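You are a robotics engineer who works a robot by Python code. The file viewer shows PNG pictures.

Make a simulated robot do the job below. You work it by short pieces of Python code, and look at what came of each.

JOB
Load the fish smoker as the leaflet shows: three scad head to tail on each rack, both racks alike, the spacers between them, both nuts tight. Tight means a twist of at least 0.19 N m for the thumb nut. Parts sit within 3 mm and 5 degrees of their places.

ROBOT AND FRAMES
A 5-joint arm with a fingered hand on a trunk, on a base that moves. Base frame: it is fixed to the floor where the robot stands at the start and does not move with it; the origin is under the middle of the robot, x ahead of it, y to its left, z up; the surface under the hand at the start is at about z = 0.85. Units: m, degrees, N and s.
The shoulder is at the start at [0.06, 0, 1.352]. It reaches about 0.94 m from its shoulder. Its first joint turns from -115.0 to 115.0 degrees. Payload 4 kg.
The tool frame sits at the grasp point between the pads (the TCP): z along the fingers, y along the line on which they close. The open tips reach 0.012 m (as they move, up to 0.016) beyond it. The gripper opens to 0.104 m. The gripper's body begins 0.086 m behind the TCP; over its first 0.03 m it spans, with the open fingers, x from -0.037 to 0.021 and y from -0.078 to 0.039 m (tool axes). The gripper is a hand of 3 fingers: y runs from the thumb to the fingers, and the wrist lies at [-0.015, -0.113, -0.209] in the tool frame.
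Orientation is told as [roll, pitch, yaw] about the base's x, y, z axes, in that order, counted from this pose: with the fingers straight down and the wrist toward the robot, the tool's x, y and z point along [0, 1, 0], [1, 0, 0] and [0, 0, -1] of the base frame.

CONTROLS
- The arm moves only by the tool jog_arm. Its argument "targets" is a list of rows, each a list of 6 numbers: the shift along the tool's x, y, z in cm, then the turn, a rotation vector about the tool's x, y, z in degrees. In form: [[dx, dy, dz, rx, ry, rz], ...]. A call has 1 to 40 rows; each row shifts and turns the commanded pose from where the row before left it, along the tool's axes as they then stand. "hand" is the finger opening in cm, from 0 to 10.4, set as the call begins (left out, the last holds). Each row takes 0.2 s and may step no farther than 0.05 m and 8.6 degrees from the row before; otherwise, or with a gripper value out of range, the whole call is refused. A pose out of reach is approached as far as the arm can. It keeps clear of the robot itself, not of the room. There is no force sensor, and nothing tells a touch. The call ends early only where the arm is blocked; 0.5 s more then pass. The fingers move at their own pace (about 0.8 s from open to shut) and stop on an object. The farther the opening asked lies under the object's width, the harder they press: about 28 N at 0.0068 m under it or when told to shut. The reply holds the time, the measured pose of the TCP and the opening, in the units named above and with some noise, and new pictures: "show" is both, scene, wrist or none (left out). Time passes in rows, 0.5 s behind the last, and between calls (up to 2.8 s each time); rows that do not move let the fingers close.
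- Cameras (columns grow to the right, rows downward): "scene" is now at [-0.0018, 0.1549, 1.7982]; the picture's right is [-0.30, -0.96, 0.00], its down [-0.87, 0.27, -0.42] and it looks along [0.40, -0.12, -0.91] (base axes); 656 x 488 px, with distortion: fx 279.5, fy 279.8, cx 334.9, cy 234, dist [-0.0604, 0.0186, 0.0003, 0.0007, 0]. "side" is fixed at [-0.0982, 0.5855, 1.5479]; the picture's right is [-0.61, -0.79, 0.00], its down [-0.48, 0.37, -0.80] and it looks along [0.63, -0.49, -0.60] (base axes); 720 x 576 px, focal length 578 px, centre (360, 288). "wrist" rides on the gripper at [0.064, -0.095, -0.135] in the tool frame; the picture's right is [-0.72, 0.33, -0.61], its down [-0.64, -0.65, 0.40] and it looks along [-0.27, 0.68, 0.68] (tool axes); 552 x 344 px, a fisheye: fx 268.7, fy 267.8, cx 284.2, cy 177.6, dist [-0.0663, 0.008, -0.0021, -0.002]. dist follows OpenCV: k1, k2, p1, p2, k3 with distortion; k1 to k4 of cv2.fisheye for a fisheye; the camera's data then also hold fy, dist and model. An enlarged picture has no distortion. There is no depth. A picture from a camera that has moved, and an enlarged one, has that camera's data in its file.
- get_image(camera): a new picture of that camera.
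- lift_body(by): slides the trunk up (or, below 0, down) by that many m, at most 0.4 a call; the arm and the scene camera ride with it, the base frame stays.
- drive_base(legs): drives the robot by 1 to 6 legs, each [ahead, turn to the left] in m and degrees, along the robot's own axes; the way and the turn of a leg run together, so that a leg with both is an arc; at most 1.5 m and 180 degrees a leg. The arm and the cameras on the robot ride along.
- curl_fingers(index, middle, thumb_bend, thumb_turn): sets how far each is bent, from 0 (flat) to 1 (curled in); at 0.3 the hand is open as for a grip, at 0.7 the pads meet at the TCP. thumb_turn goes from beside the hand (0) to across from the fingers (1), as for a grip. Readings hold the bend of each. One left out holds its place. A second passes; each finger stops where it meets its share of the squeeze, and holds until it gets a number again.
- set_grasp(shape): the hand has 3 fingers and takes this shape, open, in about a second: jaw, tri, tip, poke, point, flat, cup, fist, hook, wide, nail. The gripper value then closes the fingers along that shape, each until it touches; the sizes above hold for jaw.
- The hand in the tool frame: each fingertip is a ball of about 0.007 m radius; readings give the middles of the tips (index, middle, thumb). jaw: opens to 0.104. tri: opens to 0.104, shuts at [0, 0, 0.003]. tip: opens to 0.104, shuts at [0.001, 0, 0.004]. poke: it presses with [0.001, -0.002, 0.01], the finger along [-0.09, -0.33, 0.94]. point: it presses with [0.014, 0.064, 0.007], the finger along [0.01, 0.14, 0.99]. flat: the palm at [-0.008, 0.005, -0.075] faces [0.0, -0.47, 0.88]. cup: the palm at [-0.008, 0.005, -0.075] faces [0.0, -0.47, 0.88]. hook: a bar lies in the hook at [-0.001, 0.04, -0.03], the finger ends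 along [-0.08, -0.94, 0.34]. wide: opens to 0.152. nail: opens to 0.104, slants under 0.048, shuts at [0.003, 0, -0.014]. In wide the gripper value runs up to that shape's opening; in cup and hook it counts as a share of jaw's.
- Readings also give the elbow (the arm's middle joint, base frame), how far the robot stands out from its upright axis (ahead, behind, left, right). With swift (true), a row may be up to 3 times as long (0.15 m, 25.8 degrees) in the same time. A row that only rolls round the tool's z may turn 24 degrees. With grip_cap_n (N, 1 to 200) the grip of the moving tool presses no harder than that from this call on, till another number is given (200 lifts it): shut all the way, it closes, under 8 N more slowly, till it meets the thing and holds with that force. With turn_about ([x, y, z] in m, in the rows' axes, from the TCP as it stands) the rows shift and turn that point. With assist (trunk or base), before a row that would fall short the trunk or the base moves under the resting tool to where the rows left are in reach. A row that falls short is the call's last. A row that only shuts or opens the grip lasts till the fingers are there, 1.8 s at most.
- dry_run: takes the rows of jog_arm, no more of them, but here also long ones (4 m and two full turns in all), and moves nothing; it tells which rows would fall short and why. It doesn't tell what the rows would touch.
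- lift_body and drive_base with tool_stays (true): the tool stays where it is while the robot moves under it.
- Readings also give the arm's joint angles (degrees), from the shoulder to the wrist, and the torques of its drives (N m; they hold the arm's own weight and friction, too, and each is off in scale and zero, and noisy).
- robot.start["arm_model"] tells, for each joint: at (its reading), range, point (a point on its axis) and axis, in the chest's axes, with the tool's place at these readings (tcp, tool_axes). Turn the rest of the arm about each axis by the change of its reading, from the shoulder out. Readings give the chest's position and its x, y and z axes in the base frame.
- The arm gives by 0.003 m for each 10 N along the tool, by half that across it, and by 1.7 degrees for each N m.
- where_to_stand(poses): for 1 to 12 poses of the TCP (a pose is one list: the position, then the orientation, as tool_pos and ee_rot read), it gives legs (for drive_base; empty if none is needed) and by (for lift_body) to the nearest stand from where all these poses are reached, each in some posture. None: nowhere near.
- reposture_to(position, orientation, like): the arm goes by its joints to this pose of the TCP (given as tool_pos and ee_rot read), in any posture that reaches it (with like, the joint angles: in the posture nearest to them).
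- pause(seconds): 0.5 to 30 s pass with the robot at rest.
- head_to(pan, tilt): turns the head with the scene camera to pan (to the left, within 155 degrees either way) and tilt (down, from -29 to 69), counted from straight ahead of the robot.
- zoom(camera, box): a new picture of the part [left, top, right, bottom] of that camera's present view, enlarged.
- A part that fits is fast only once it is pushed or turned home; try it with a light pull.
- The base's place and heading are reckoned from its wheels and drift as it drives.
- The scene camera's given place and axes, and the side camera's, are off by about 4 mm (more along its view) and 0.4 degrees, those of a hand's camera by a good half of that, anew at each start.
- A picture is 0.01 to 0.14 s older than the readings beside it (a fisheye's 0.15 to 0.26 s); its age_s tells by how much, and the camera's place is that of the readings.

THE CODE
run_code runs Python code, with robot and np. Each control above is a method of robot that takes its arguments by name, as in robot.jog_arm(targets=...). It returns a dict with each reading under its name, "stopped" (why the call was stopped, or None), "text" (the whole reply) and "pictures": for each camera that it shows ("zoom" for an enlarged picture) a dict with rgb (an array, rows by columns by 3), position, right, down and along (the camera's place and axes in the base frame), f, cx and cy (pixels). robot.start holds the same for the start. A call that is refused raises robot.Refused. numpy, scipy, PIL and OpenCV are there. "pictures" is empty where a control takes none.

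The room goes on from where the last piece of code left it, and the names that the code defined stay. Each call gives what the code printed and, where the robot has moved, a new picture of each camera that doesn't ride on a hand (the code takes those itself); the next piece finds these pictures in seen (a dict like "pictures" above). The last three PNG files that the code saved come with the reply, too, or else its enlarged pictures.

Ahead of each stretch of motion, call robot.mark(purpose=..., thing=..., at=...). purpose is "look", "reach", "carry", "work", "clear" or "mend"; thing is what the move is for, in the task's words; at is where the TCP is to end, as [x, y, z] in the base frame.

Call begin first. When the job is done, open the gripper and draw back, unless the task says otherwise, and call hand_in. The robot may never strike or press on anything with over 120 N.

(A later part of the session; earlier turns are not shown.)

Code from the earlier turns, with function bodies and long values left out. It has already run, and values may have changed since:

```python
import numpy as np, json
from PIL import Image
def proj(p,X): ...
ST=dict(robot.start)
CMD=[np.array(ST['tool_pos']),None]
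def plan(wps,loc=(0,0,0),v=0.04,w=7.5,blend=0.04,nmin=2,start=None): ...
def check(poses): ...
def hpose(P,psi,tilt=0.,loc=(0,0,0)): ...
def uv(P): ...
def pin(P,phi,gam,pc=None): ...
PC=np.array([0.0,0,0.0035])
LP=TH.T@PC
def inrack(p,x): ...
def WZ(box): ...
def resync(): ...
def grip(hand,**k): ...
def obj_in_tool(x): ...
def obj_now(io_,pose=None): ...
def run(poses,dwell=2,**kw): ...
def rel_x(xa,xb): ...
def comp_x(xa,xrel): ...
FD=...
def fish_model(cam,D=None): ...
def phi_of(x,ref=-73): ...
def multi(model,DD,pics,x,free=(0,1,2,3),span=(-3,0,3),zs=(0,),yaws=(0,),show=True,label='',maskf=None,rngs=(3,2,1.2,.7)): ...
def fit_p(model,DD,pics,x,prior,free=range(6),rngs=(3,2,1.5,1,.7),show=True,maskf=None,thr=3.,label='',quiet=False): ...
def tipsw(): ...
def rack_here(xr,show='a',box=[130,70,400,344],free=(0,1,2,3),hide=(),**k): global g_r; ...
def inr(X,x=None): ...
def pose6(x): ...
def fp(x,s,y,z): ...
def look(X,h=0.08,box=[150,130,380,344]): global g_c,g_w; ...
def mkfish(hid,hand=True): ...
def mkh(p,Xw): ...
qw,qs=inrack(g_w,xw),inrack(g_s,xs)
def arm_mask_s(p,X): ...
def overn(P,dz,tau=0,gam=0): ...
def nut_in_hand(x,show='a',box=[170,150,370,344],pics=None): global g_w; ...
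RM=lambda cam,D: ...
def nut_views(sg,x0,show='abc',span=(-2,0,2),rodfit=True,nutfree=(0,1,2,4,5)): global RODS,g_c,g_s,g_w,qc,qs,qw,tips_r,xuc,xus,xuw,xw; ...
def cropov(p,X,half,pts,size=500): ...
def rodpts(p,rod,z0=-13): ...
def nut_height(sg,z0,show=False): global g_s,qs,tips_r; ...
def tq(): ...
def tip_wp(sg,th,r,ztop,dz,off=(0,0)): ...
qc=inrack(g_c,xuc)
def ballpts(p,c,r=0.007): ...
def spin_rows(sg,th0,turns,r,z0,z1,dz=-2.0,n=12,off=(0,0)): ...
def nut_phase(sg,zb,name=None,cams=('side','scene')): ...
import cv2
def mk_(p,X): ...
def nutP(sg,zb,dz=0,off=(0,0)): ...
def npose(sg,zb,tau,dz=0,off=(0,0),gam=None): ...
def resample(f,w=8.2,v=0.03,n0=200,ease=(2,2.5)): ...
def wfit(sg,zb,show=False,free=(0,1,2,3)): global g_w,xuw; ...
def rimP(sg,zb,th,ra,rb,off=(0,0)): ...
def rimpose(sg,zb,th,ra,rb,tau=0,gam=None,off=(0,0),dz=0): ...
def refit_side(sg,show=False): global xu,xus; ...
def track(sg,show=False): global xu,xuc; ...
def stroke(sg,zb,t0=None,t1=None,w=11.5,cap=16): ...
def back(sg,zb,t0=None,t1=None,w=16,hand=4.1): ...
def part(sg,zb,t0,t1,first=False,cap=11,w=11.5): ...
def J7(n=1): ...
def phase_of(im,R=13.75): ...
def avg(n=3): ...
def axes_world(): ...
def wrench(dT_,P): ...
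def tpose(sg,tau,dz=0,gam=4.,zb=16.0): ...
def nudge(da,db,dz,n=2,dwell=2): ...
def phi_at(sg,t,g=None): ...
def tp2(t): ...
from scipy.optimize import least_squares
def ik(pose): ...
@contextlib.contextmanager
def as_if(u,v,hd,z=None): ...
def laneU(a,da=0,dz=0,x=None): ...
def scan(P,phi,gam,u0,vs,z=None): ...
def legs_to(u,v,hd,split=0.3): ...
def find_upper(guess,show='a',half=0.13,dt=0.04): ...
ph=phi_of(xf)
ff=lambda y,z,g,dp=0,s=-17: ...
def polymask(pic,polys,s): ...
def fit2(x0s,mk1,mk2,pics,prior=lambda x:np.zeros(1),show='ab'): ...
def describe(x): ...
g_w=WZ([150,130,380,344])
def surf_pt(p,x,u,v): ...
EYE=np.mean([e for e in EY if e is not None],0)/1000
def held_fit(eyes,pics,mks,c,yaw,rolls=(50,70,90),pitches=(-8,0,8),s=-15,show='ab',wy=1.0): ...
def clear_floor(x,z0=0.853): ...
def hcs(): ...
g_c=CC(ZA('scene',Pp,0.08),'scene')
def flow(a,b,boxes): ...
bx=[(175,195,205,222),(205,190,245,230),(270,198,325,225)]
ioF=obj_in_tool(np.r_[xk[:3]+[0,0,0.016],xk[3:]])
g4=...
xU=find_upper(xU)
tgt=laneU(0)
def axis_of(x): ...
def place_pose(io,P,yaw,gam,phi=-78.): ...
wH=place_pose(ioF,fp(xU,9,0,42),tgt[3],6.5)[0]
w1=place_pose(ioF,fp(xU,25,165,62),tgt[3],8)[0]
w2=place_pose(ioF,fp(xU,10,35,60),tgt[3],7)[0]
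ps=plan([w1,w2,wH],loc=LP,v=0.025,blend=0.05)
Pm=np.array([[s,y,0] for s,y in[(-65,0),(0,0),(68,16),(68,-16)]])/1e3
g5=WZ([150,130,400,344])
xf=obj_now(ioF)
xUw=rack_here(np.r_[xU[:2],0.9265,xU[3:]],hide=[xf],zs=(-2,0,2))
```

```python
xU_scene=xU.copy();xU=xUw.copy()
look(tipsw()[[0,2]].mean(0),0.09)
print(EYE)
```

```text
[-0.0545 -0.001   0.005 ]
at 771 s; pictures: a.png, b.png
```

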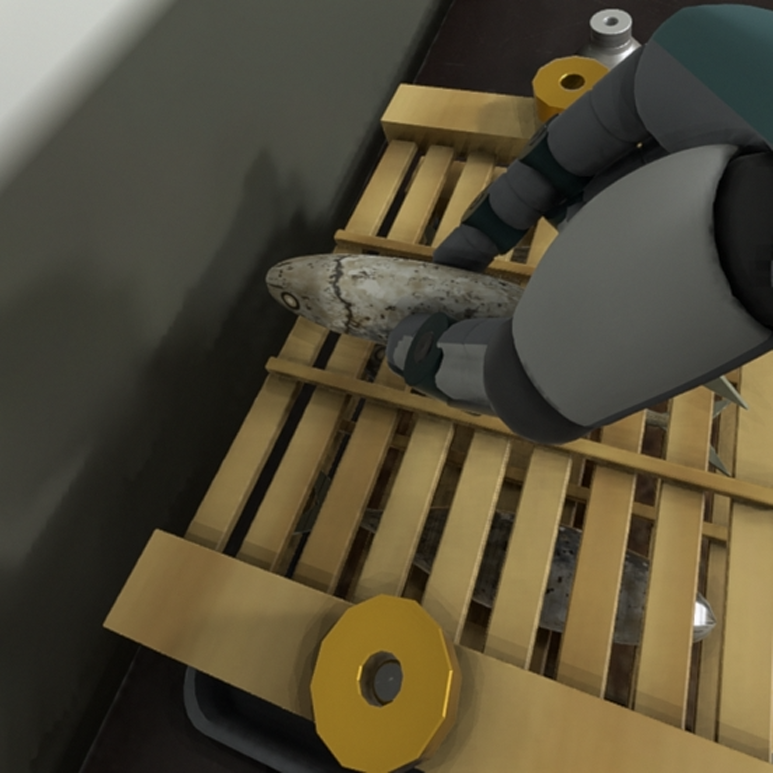

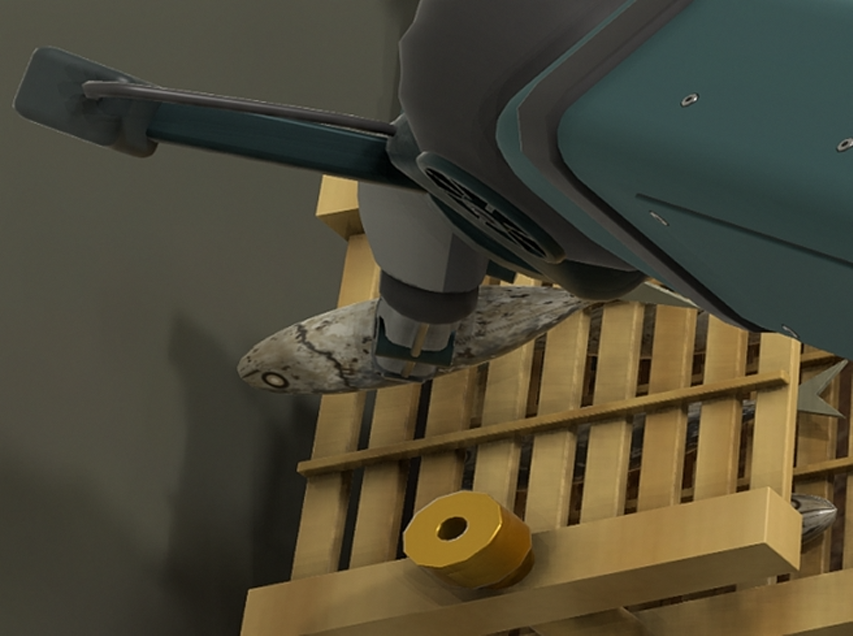

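```python
gc2=dict(g_c);gc2['position']=g_c['position']+np.r_[(xU-xU_scene)[:3]]
mkc=polymask([(np.array([[355,150],[372,395],[470,390],[485,285],[640,300],[800,350],[853,350],[853,0],[355,0]])/1.3).tolist()]) if False else None
PM=(np.array([[350,150],[370,395],[470,390],[490,280],[640,290],[800,350],[853,350],[853,0],[355,0]])/1.3).astype(np.float32)
mkc=lambda p,X:np.array([cv2.pointPolygonTest(PM,(float(a),float(b)),False)<0 for a,b in proj(p,X)])
c=tipsw()[[0,2]].mean(0)
xk=held_fit([np.array([290,300])/1.4,np.array([274,380])/1.3],[g_w,gc2],[mkh,mkc],c,191.,rolls=(60,75,90),pitches=(-5,0,5),s=-12)
print(inr(xk[:3],xU),inr(tipsw(),xU))
```

```text
53 [   0.7004   -0.1552    0.9643 -165.4256   71.6851   -5.1088]
50 [   0.7      -0.155     0.9636 -166.3423   78.4336   -3.3001]
48 [   0.7004   -0.1552    0.9647 -165.0848   73.2864   -5.551 ]
43 [   0.6999   -0.1561    0.9646 -165.2434   98.3014   -1.3262]
42 [   0.7002   -0.1568    0.9655 -164.9184  130.5654    1.7479]
 [   0.7001   -0.1556    0.9637 -165.3939   70.3839   -3.7916] n [43, 56] med 0.20 score 55
axis yaw -167.4 pitch(tail up) 2.9 roll 70.5 tips [[-11.6, 13.7, 3.3], [-10.6, -13.3, 7.3]]
[ 9.5 -4.8 39.6] [[ -3.9 -17.   42.4]
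 [  9.3  33.2  77.1]
 [ 23.1 -15.5  46.4]]
at 771 s; pictures: a.png, b.png
```

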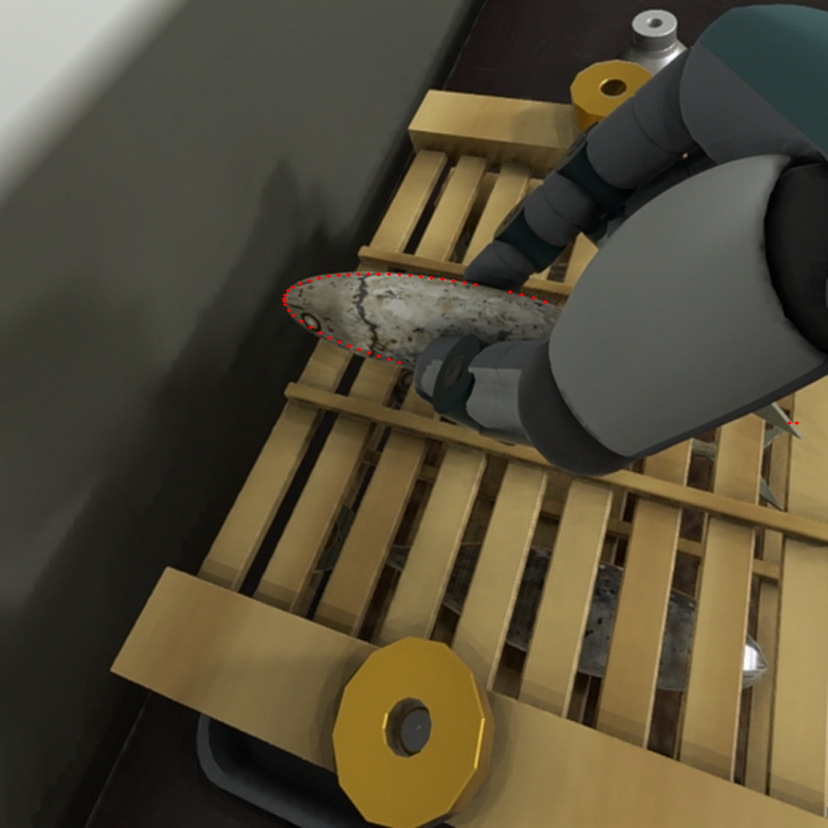

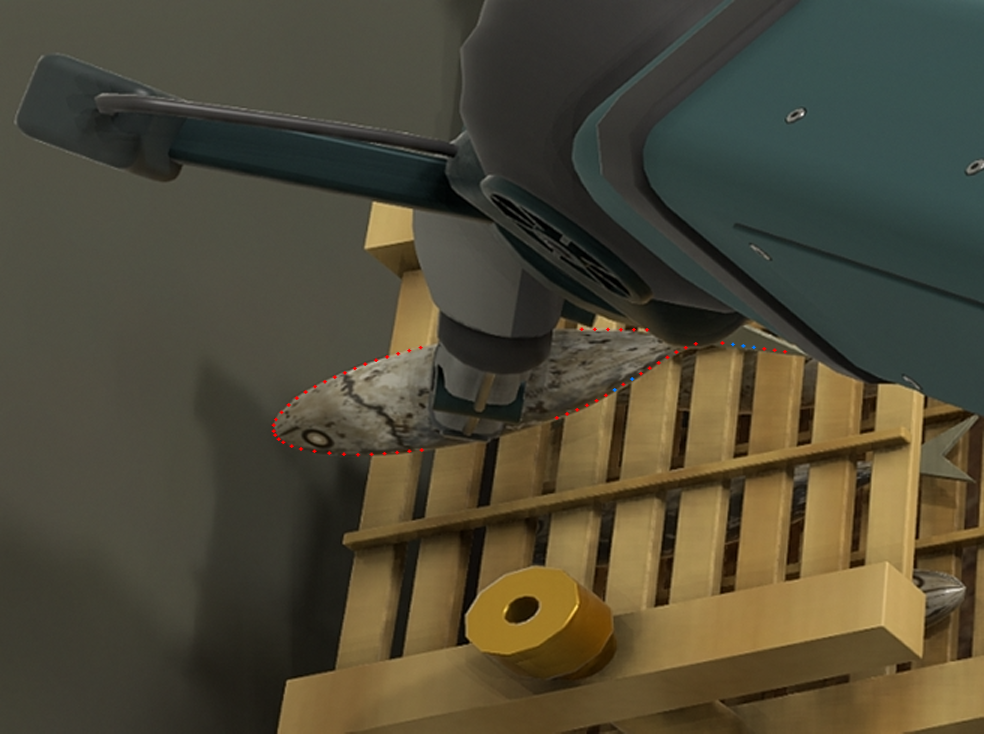

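```python
ioF=obj_in_tool(xk);tgt=laneU(0)
wD,inf=place_pose(ioF,fp(xU,13,0,19.3),tgt[3],6.);print(inf)
ps=plan([wD],loc=LP,v=0.007);check(ps);r=run(ps,dwell=1)
print(ST['fingertips'],inr(tipsw(),xU))
look(tipsw()[[0,2]].mean(0),0.09)
```

```text
{'phi': np.float64(-80.1), 'tau': 50.5, 'pitch': np.float64(-0.5), 'roll': np.float64(71.0), 'reach': np.float64(0.674)}
n 5 reach 0.674..0.686 roll [-67. -69.] az [-32. -32.]
t 772.6 stopped None pos [ 0.7026 -0.1518  0.9499] err mm [ 0.3 -0.1 -0.1] deg [-0.1  -0.03 -0.07] q [-45.   70.3  42.3  12.   68.8] chest [-0.0709, 0.3295, 1.1046]
[[0.0014, 0.0138, 0.0042], [-0.0089, -0.004, -0.0549], [0.001, -0.0135, 0.0024]] [[ -0.7 -11.6  22.9]
 [ 15.   40.2  54.2]
 [ 26.4 -10.5  26.6]]
at 773 s; pictures: scene, side, a.png, b.png
```

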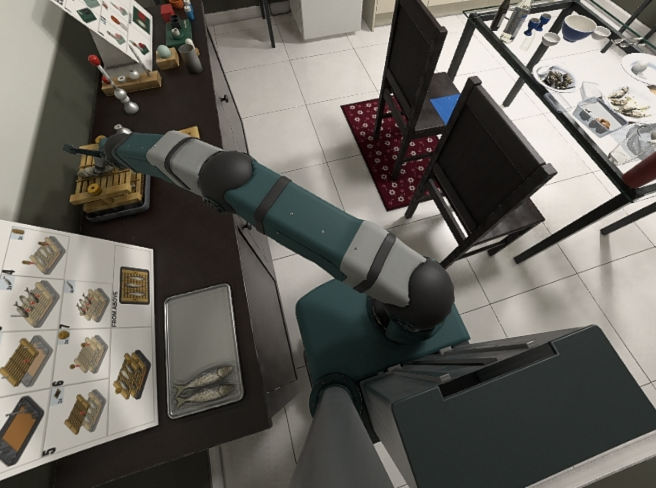

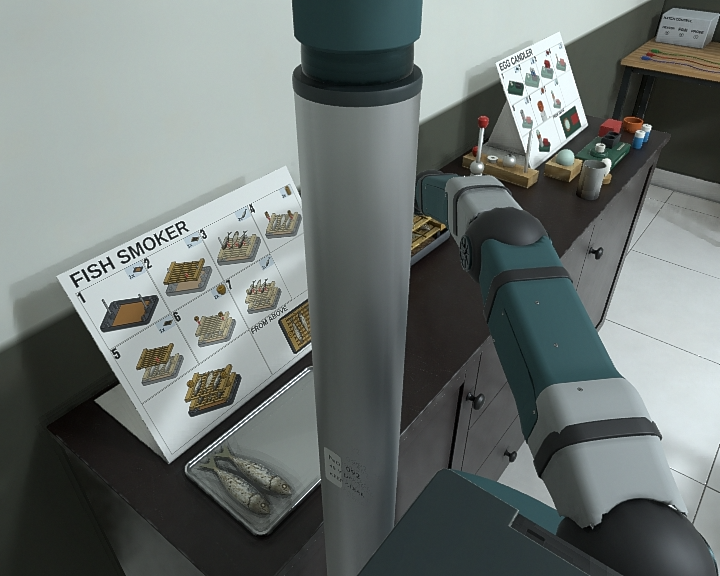

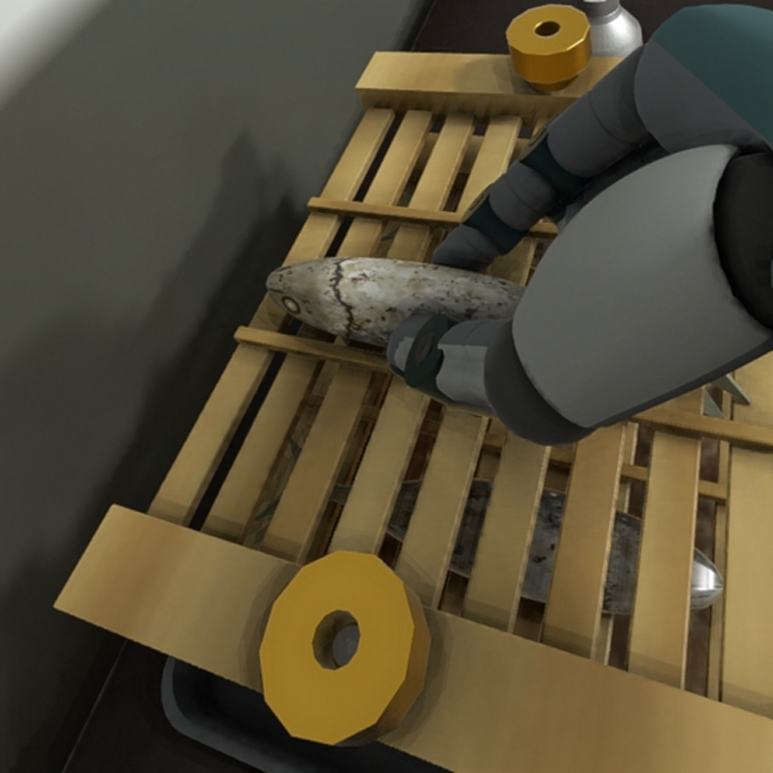

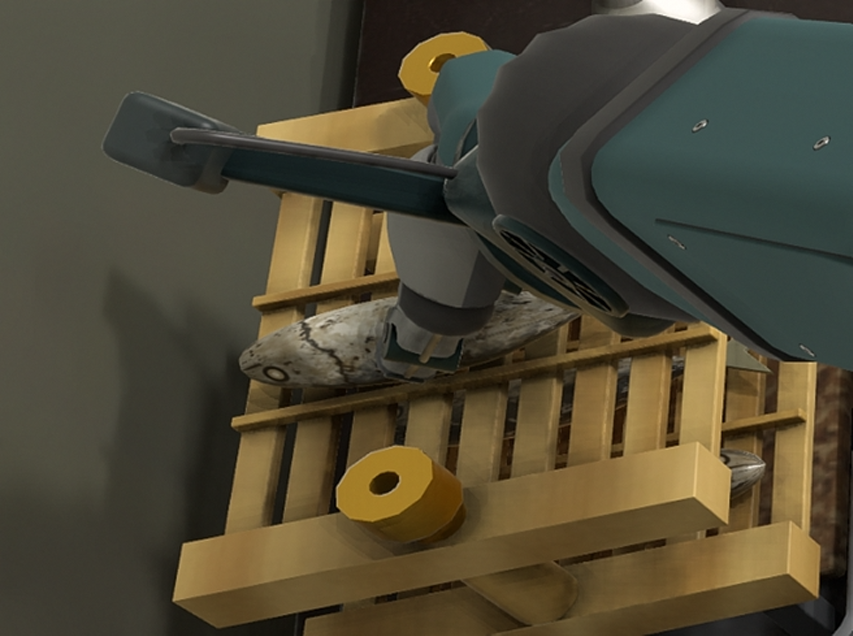

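```python
phR=phi_of(tgt);print(phR)
w=pin(fp(xU,1.5,-12,24.5),phR,3)[0]
ps=plan([w],loc=LP,v=0.004);check(ps);r=run(ps,dwell=3,hand=2.9)
print(ST['fingertips'],inr(tipsw(),xU))
look(tipsw()[[0,2]].mean(0),0.09)
```

```text
-78.89023381178771
n 5 reach 0.675..0.681 roll [-68. -66.] az [-32. -32.]
t 774.2 stopped None pos [ 0.7053 -0.1625  0.951 ] err mm [-0.7  0.2  0.2] deg [ 0.03 -0.16 -0.12] q [-44.5  72.5  38.5  12.   65.7] chest [-0.0709, 0.3295, 1.1046]
[[0.0, 0.0221, 0.0036], [-0.009, -0.0048, -0.0469], [-0.0008, -0.0222, 0.003]] [[-20.6 -12.1  23.3]
 [  5.   32.3  50.3]
 [ 23.7 -11.1  25.4]]
at 774 s; pictures: scene, side, a.png, b.png
```

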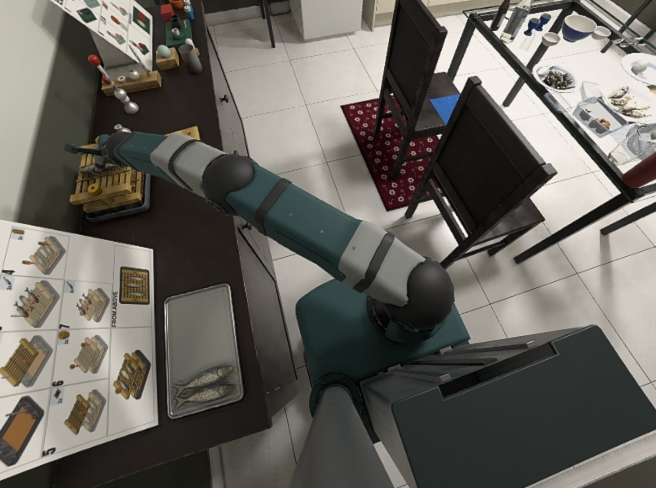

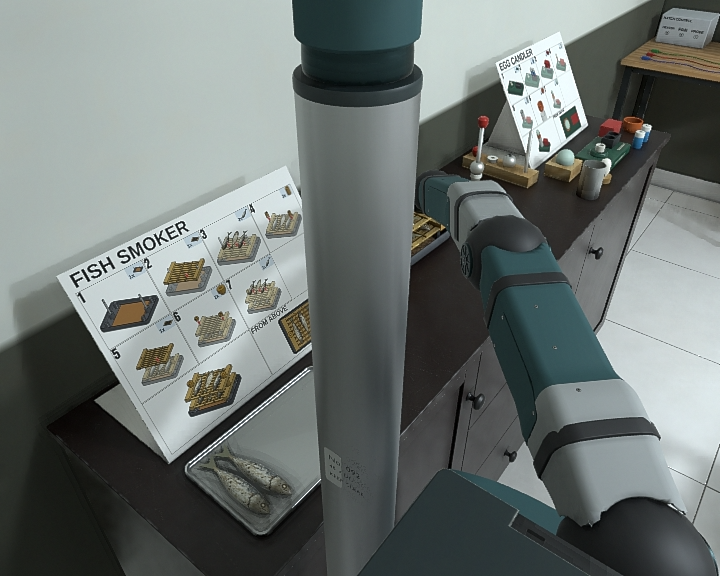

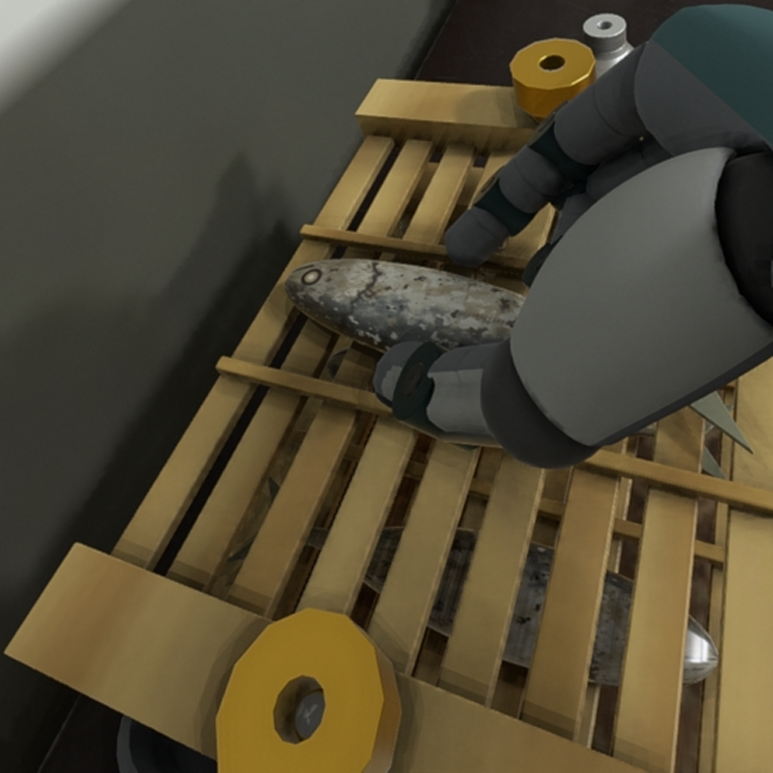

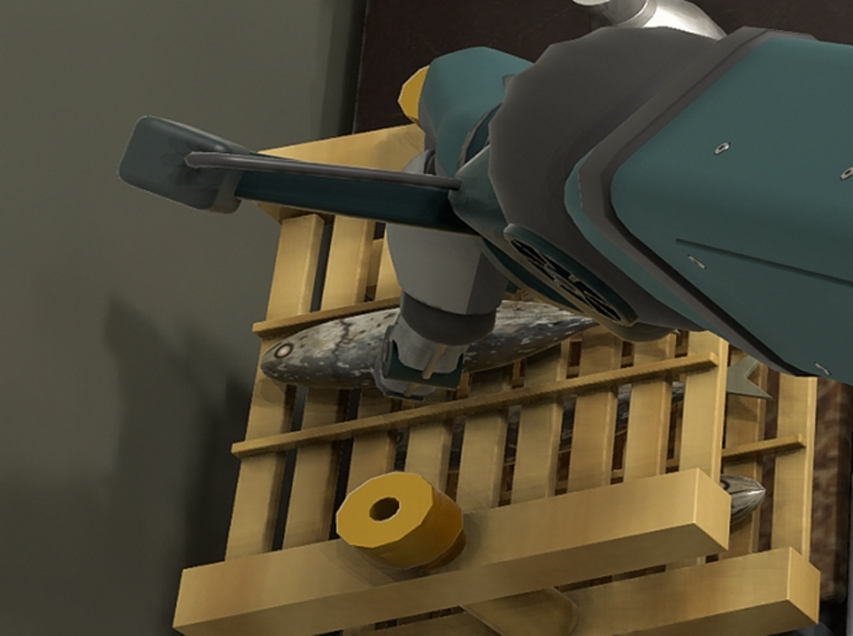

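```python
UP={}
def meas_up(x0,polys,rolls=(-10,0,10),spread=(-3,0,3),usec=True,box=[150,130,400,344],half=0.12):
    global xU,xUs,qw,qc,g_w,g_c
    hid=[comp_x(xU,h) for h in [x0]+list(UP.values())]
    xU=rack_here(xU,hide=hid,span=(-1,0,1),show=False)
    g_w=WZ(box);qw=inrack(g_w,xU);t,R=pose6(xU)
    mo=mkfish([comp_x(xU,h) for h in UP.values()],hand=False)
    mw=lambda p,X:mkh(g_w,X@R.T+t)
    pics=[qw];mc=None
    if usec:
        m1=polymask(g_c,polys,1.3);m2=mkfish([comp_x(xUs,h) for h in [x0]+list(UP.values())],hand=False)
        xUs=multi(RM,{},[g_c],xUs,free=(0,1,3),span=(-1,0,1),maskf=lambda p,X:m1(p,X)&m2(p,X),show=False,rngs=(2,1.2,.7),label='scene rack');qc=inrack(g_c,xUs)
        mc=polymask(qc,polys,1.3);pics.append(qc)
    mf=lambda p,X:mw(p,X) if p is qw else mc(p,X)
    def prior(x):
        r=np.radians(x[4]);return np.array([(x[2]*1000-6-np.hypot(13.4*np.sin(r),8*np.cos(r)))/0.7,x[5]/3])
    res=[]
    for ro in rolls:
        for da in spread:
            for db in spread:
                x=np.array(x0,float);x[4]=ro;x[0]+=da/1e3;x[1]+=db/1e3
                try: res.append(fit_p(fish_model,FD,pics,x,prior,maskf=mf,show=False,quiet=True,rngs=(2.5,1.2,.7)))
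                except Exception as e: pass
    res.sort(key=lambda a:-a[1])
    for x,s_ in res[:3]: print(round(s_),np.round(x[:3]*1000,1),np.round(x[3:],1))
    x=fit_p(fish_model,FD,pics,res[0][0],prior,maskf=mf,rngs=(.7,),show='ab',label='fish')[0]
    print('a,b,z',np.round(x[:3]*1000,1),'yaw,roll,pitch',np.round(x[3:],1));return x
xUs=xU_scene.copy()
polys=[[[120,115],[240,140],[400,150],[400,60],[520,40],[600,0],[853,0],[853,390],[740,375],[690,340],[600,340],[580,310],[505,295],[500,330],[470,350],[465,400],[370,400],[375,330],[395,290],[385,235],[240,215],[115,195]]]
x0=rel_x(xU,laneU(0)) if True else None
print(x0)
xm=meas_up(x0,polys)
```

```text
[-0.    -0.     0.014 90.     0.     0.   ]
rack 1431 [   0.6976   -0.1655    0.9247 -258.8464    0.       -0.    ] n [138] med 0.09 score 101 {}
scene rack 1170 [   0.7009   -0.1643    0.9253 -258.8273    0.       -0.    ] n [148] med 0.19 score 86 {}
55 [ 3.1 -0.3 14. ] [89.   0.4 -0.2]
51 [ 4.4 -2.2 15. ] [90.6 22.8  0. ]
51 [ 3.8 -0.7 14.4] [90.2 14.9 -0.9]
fish [ 0.0031 -0.0003  0.014  88.9188 -0.1201 -0.2267] n [41, 44] med 0.18 score 53
a,b,z [ 3.1 -0.3 14. ] yaw,roll,pitch [88.9 -0.1 -0.2]
at 774 s; pictures: a.png, b.png
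```

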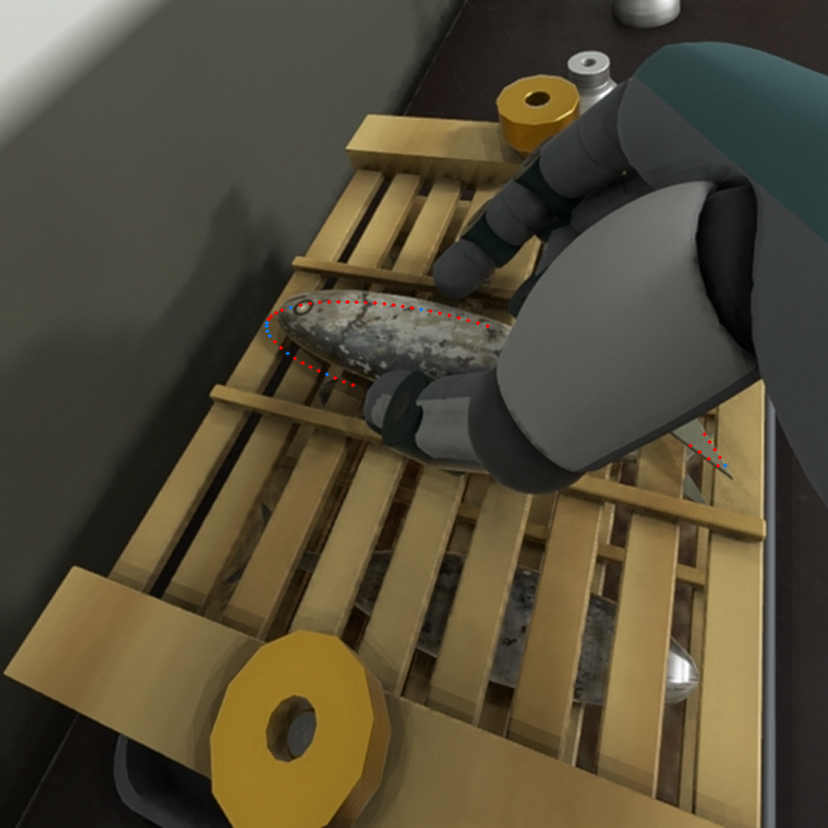

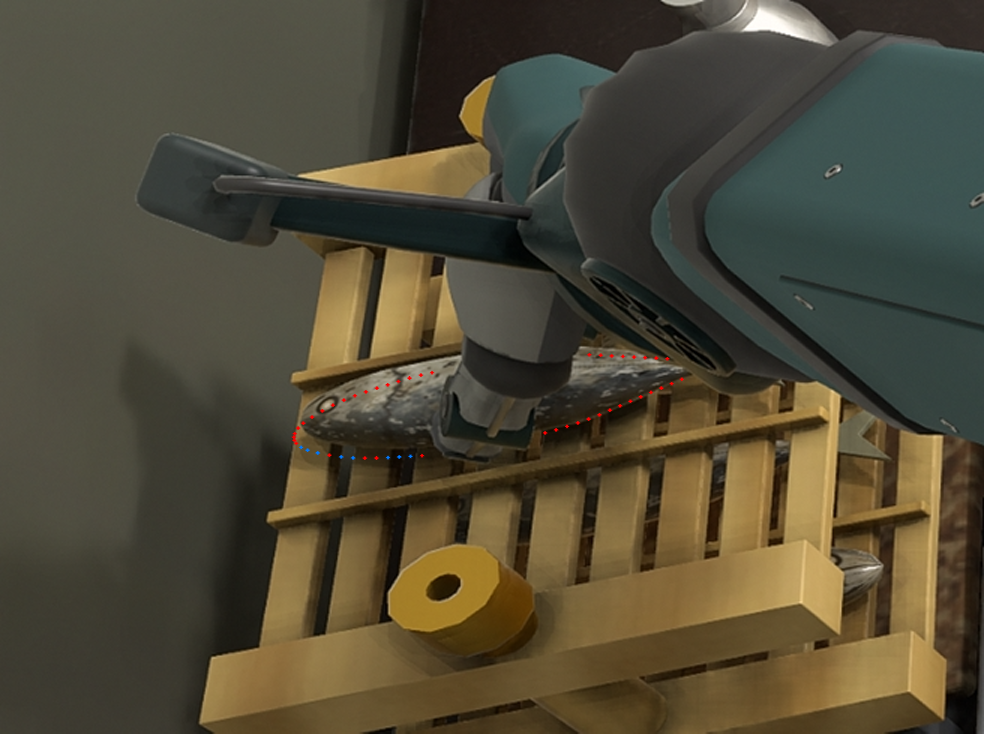

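```python
def fit_up(x0,eyes,polys,rolls=(-8,0,8),yaws=(-6,-3,0,3,6),usec=True):
    t,R=pose6(xU);pics=[qw,qc] if usec else [qw];mc=polymask(qc,polys,1.3) if usec else None
    mf=lambda p,X:mkh(g_w,X@R.T+t) if p is qw else mc(p,X)
    def prior(x):
        r=np.radians(x[4]);tt,RR=pose6(x);e=[((proj(p,(tt+RR@EYE)[None])[0]-u)*np.linalg.norm(tt-p['position'])*1000/p['f'])/0.7 for p,u in zip(pics,eyes) if u is not None]
        return np.r_[np.concatenate(e) if e else [],(x[2]*1000-6-np.hypot(13.4*np.sin(r),8*np.cos(r)))/0.7,x[5]/3]
    res=[]
    for ro in rolls:
        for dy in yaws:
            x=np.array(x0,float);x[4]=ro;x[3]+=dy
            if any(u is not None for u in eyes):
                f=least_squares(lambda y:prior(np.r_[y,x[2:]]),x[:2],x_scale=1e-3);x[:2]=f.x
            try: res.append(fit_p(fish_model,FD,pics,x,prior,maskf=mf,show=False,quiet=True,rngs=(2.5,1.2,.7)))
            except Exception as e: pass
    res.sort(key=lambda a:-a[1])
    for x,s_ in res[:4]: print(round(s_),np.round(x[:3]*1000,1),np.round(x[3:],1))
    x=fit_p(fish_model,FD,pics,res[0][0],prior,maskf=mf,rngs=(.7,),show='ab',label='fish')[0]
    print('a,b,z',np.round(x[:3]*1000,1),'yaw,roll,pitch',np.round(x[3:],1));return x
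xm=fit_up(x0,[np.array([304,307])/1.5,np.array([326,405])/1.5],polys)
```

```text
57 [ 1.7  1.8 14.2] [85.9  3.7  1.6]
55 [ 1.2  1.5 14.2] [86.2  1.7  1. ]
55 [ 1.2  1.5 14.2] [86.3  1.8  1.1]
52 [ 1.1  1.5 14.2] [86.5  1.8  1.1]
fish [ 0.0017  0.0019  0.0142 85.985   4.0676  1.6937] n [49, 48] med 0.18 score 57
a,b,z [ 1.7  1.9 14.2] yaw,roll,pitch [86.   4.1  1.7]
at 774 s; pictures: a.png, b.png
```

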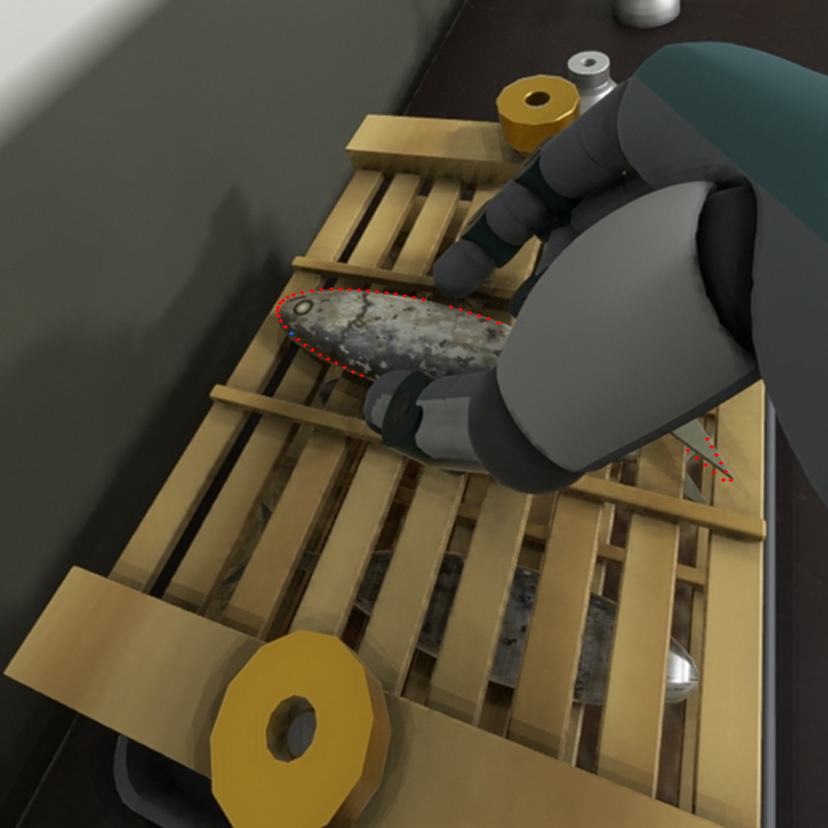

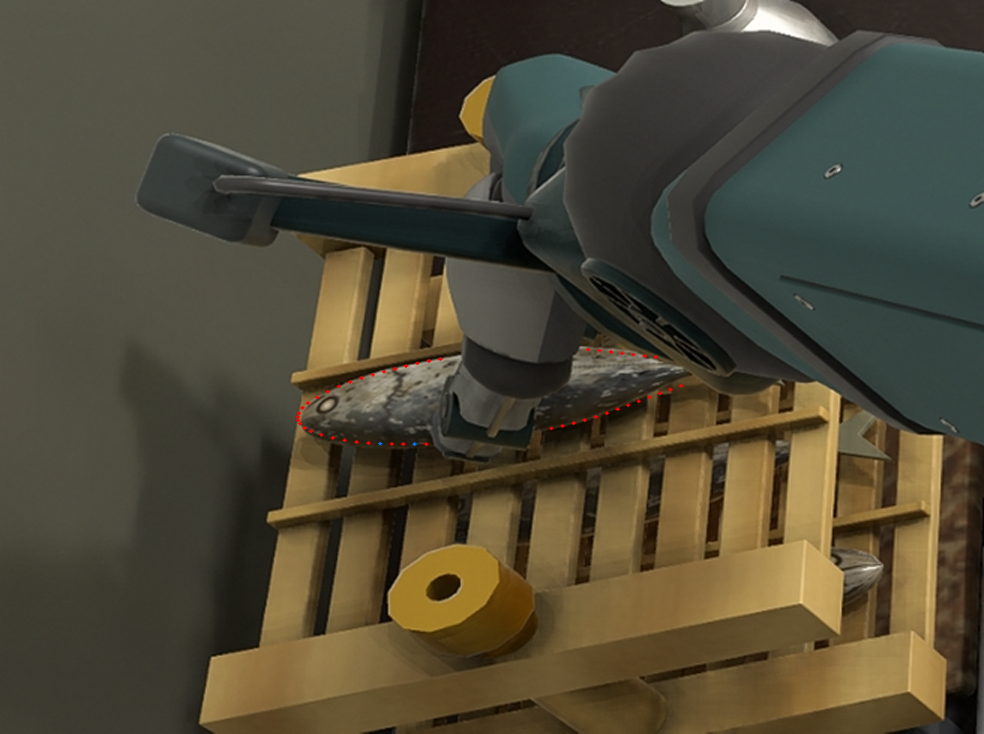

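```python
xm=np.array([0.0014,0.0016,0.014,86.1,0,0]);xw=comp_x(xU,xm)
robot.mark(purpose='work',thing='scad in the middle lane of the upper rack',at=[float(a) for a in fp(xU,0,-14,18.3)])
def nudge(xm,xt,s=-14,z=4.3,gam=0.,over=1.0,hand=2.15,op=2.75):
    xw=comp_x(xU,xm);xg=comp_x(xU,xt)
    ps=plan([pin(fp(xw,s,0,z),phi_of(xw),gam)[0]],loc=LP,v=0.004,w=3);check(ps);run(ps,dwell=1,hand=op)
    grip(hand,grip_cap_n=3);print(inr(tipsw(),xU)[[0,2]])
    P0=fp(xw,s,0,z);P1=fp(xg,s,0,z)
    ps=plan([pin(P1,phi_of(xw)+(phi_of(xg)-phi_of(xw))*over,gam)[0]],loc=LP,v=0.0015,w=2,nmin=3);run(ps,dwell=2);print(inr(tipsw(),xU)[[0,2]])
nudge(xm,x0)
look(tipsw()[[0,2]].mean(0),0.09)
```

```text
n 8 reach 0.659..0.678 roll [-66. -75.] az [-32. -32.]
t 776.1 stopped None pos [ 0.7065 -0.1645  0.9452] err mm [ 0.1 -1.4  0.8] deg [0.17 0.22 0.05] q [-44.5  72.   50.7 -14.2  75.6] chest [-0.0712, 0.3296, 1.1046]
t 776.9 width 0.0224 tips [[0.6, 17.0, 4.0], [-8.9, -4.6, -49.7], [0.6, -17.7, 2.8]] pos [0.7069, -0.1642, 0.945] [  1.01 -24.25  -8.48  -1.06  -0.14]
[[-16.6 -11.9  18.7]
 [ 18.1 -13.2  19.1]]
t 779.2 stopped None pos [ 0.7096 -0.1646  0.9447] err mm [ 1.1 -1.3 -0.4] deg [ 0.01 -0.04 -0.05] q [-44.5  72.8  41.5   4.2  65.9] chest [-0.071, 0.3296, 1.1046]
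[[-16.2 -14.8  17.9]
 [ 17.7 -13.8  19.2]]
at 779 s; pictures: scene, side, a.png, b.png
```

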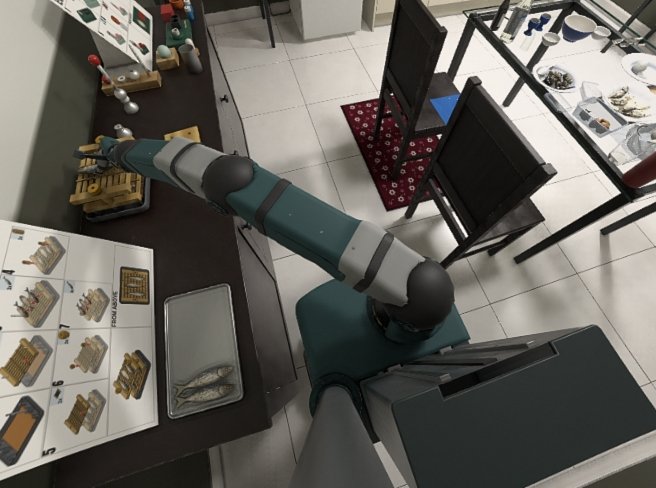

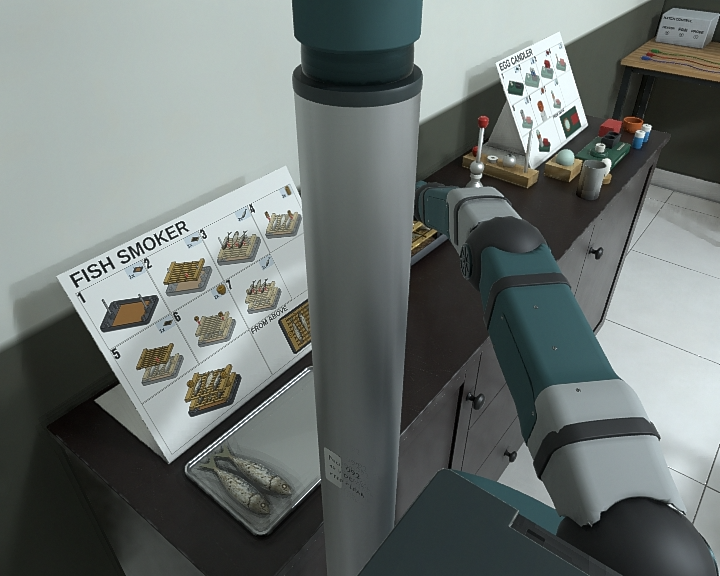

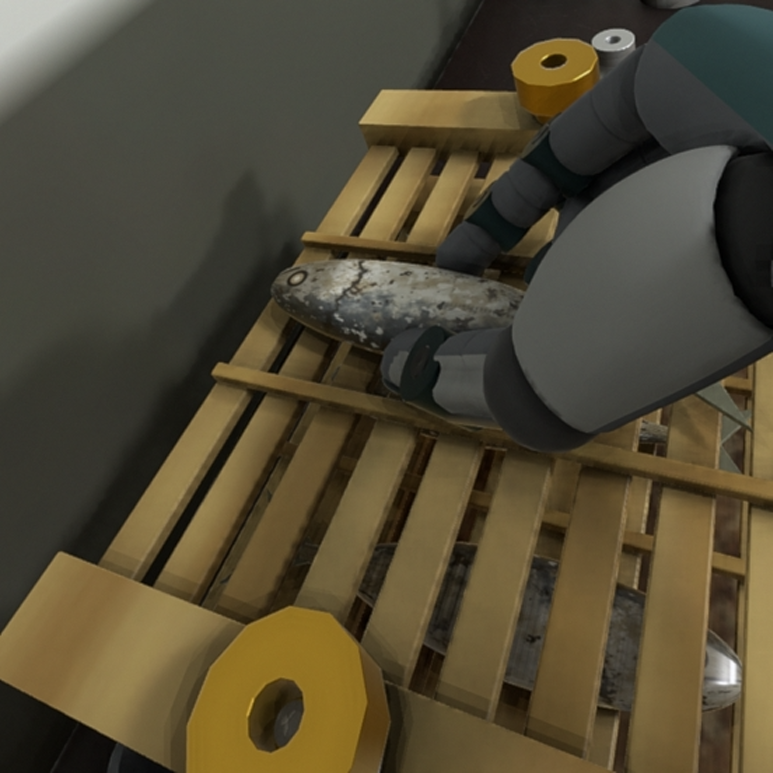

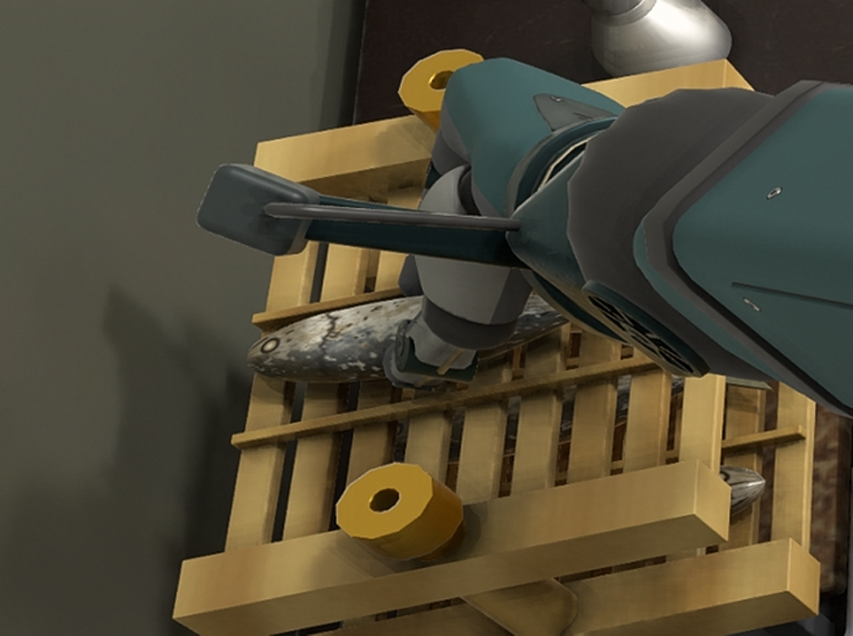

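```python
def prep_up(x0,polys,usec=True):
    global xU,xUs,qw,qc
    xU=rack_here(xU,hide=[comp_x(xU,h) for h in [x0]+list(UP.values())],span=(-1,0,1),show=False);qw=inrack(g_w,xU)
    if usec:
        m1=polymask(g_c,polys,1.3);m2=mkfish([comp_x(xUs,h) for h in [x0]+list(UP.values())],hand=False)
        xUs=multi(RM,{},[g_c],xUs,free=(0,1,3),span=(-1,0,1),maskf=lambda p,X:m1(p,X)&m2(p,X),show=False,rngs=(2,1.2,.7),label='scene rack');qc=inrack(g_c,xUs)
polys=[[[195,160],[310,180],[420,180],[440,50],[600,90],[853,70],[853,420],[740,385],[680,380],[570,325],[530,300],[515,345],[480,355],[478,392],[380,392],[385,330],[415,300],[400,265],[300,258],[195,235]]]
prep_up(x0,polys)
xm=fit_up(x0,[np.array([296,278])/1.4,np.array([271,345])/1.3],polys)
```

```text
rack 1247 [   0.6973   -0.164     0.925  -258.761     0.       -0.    ] n [129] med 0.13 score 90 {}
scene rack 1254 [   0.7012   -0.1645    0.9253 -258.77      0.       -0.    ] n [154] med 0.18 score 89 {}
54 [ 0.7 -1.9 14.2] [87.4  3.3  1.5]
53 [ 0.7 -1.9 14.2] [87.4  3.2  1.4]
53 [ 0.7 -1.9 14.2] [87.4  3.1  1.4]
51 [ 0.5 -1.4 14.2] [88.1  2.5  2. ]
fish [ 0.0007 -0.0018  0.0142 87.4123  3.2997  1.4475] n [47, 42] med 0.17 score 55
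a,b,z [ 0.7 -1.8 14.2] yaw,roll,pitch [87.4  3.3  1.4]
at 779 s; pictures: a.png, b.png
```

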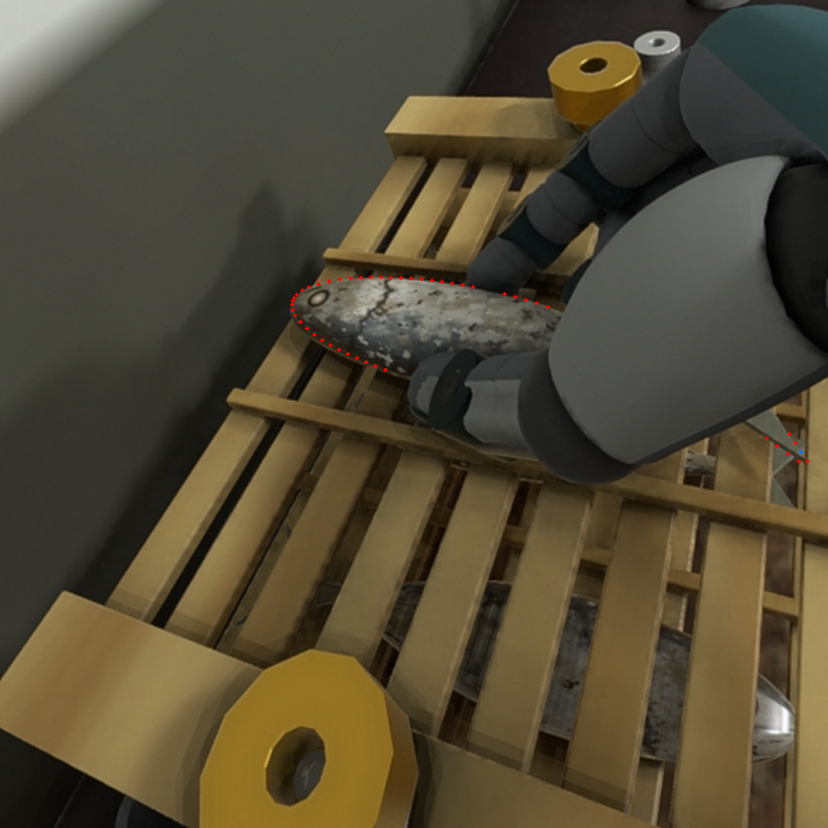

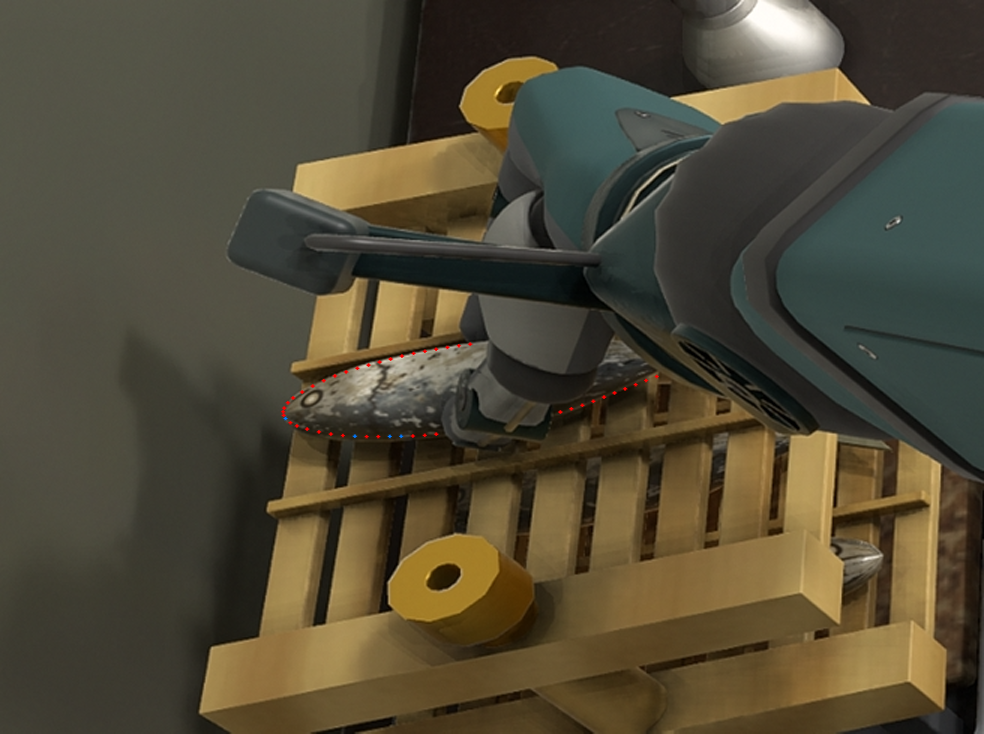

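```python
Pp=CMD[0]+CMD[1]@PC;print(inr(Pp,xU));Ru=pose6(xU)[1]
phN=phi_of(comp_x(xU,x0))+2.2
wp,tau,inf=pin(Pp+Ru@np.array([-0.2,2.0,0])/1e3,phN,-1);print(tau,inf)
ps=plan([wp],loc=LP,v=0.0015,w=2,nmin=3);run(ps,dwell=2);print(inr(tipsw(),xU)[[0,2]])
look(tipsw()[[0,2]].mean(0),0.09)
```

```text
[ -1.6 -14.   18. ]
48.500972361877025 {'az': np.float64(-32.16645808758221), 'roll': np.float64(-61.144388275814876), 'lat': np.float64(2.932859157046297e-16), 'reach': np.float64(0.6799137031046529)}
t 780.7 stopped None pos [ 0.7079 -0.1659  0.9455] err mm [ 1.1 -1.9  0.2] deg [ 0.14 -0.17 -0.14] q [-44.5  73.5  38.1   9.5  61.4] chest [-0.071, 0.3296, 1.1046]
[[-17.9 -13.4  17.8]
 [ 15.9 -11.2  18.6]]
at 781 s; pictures: scene, side, a.png, b.png
```

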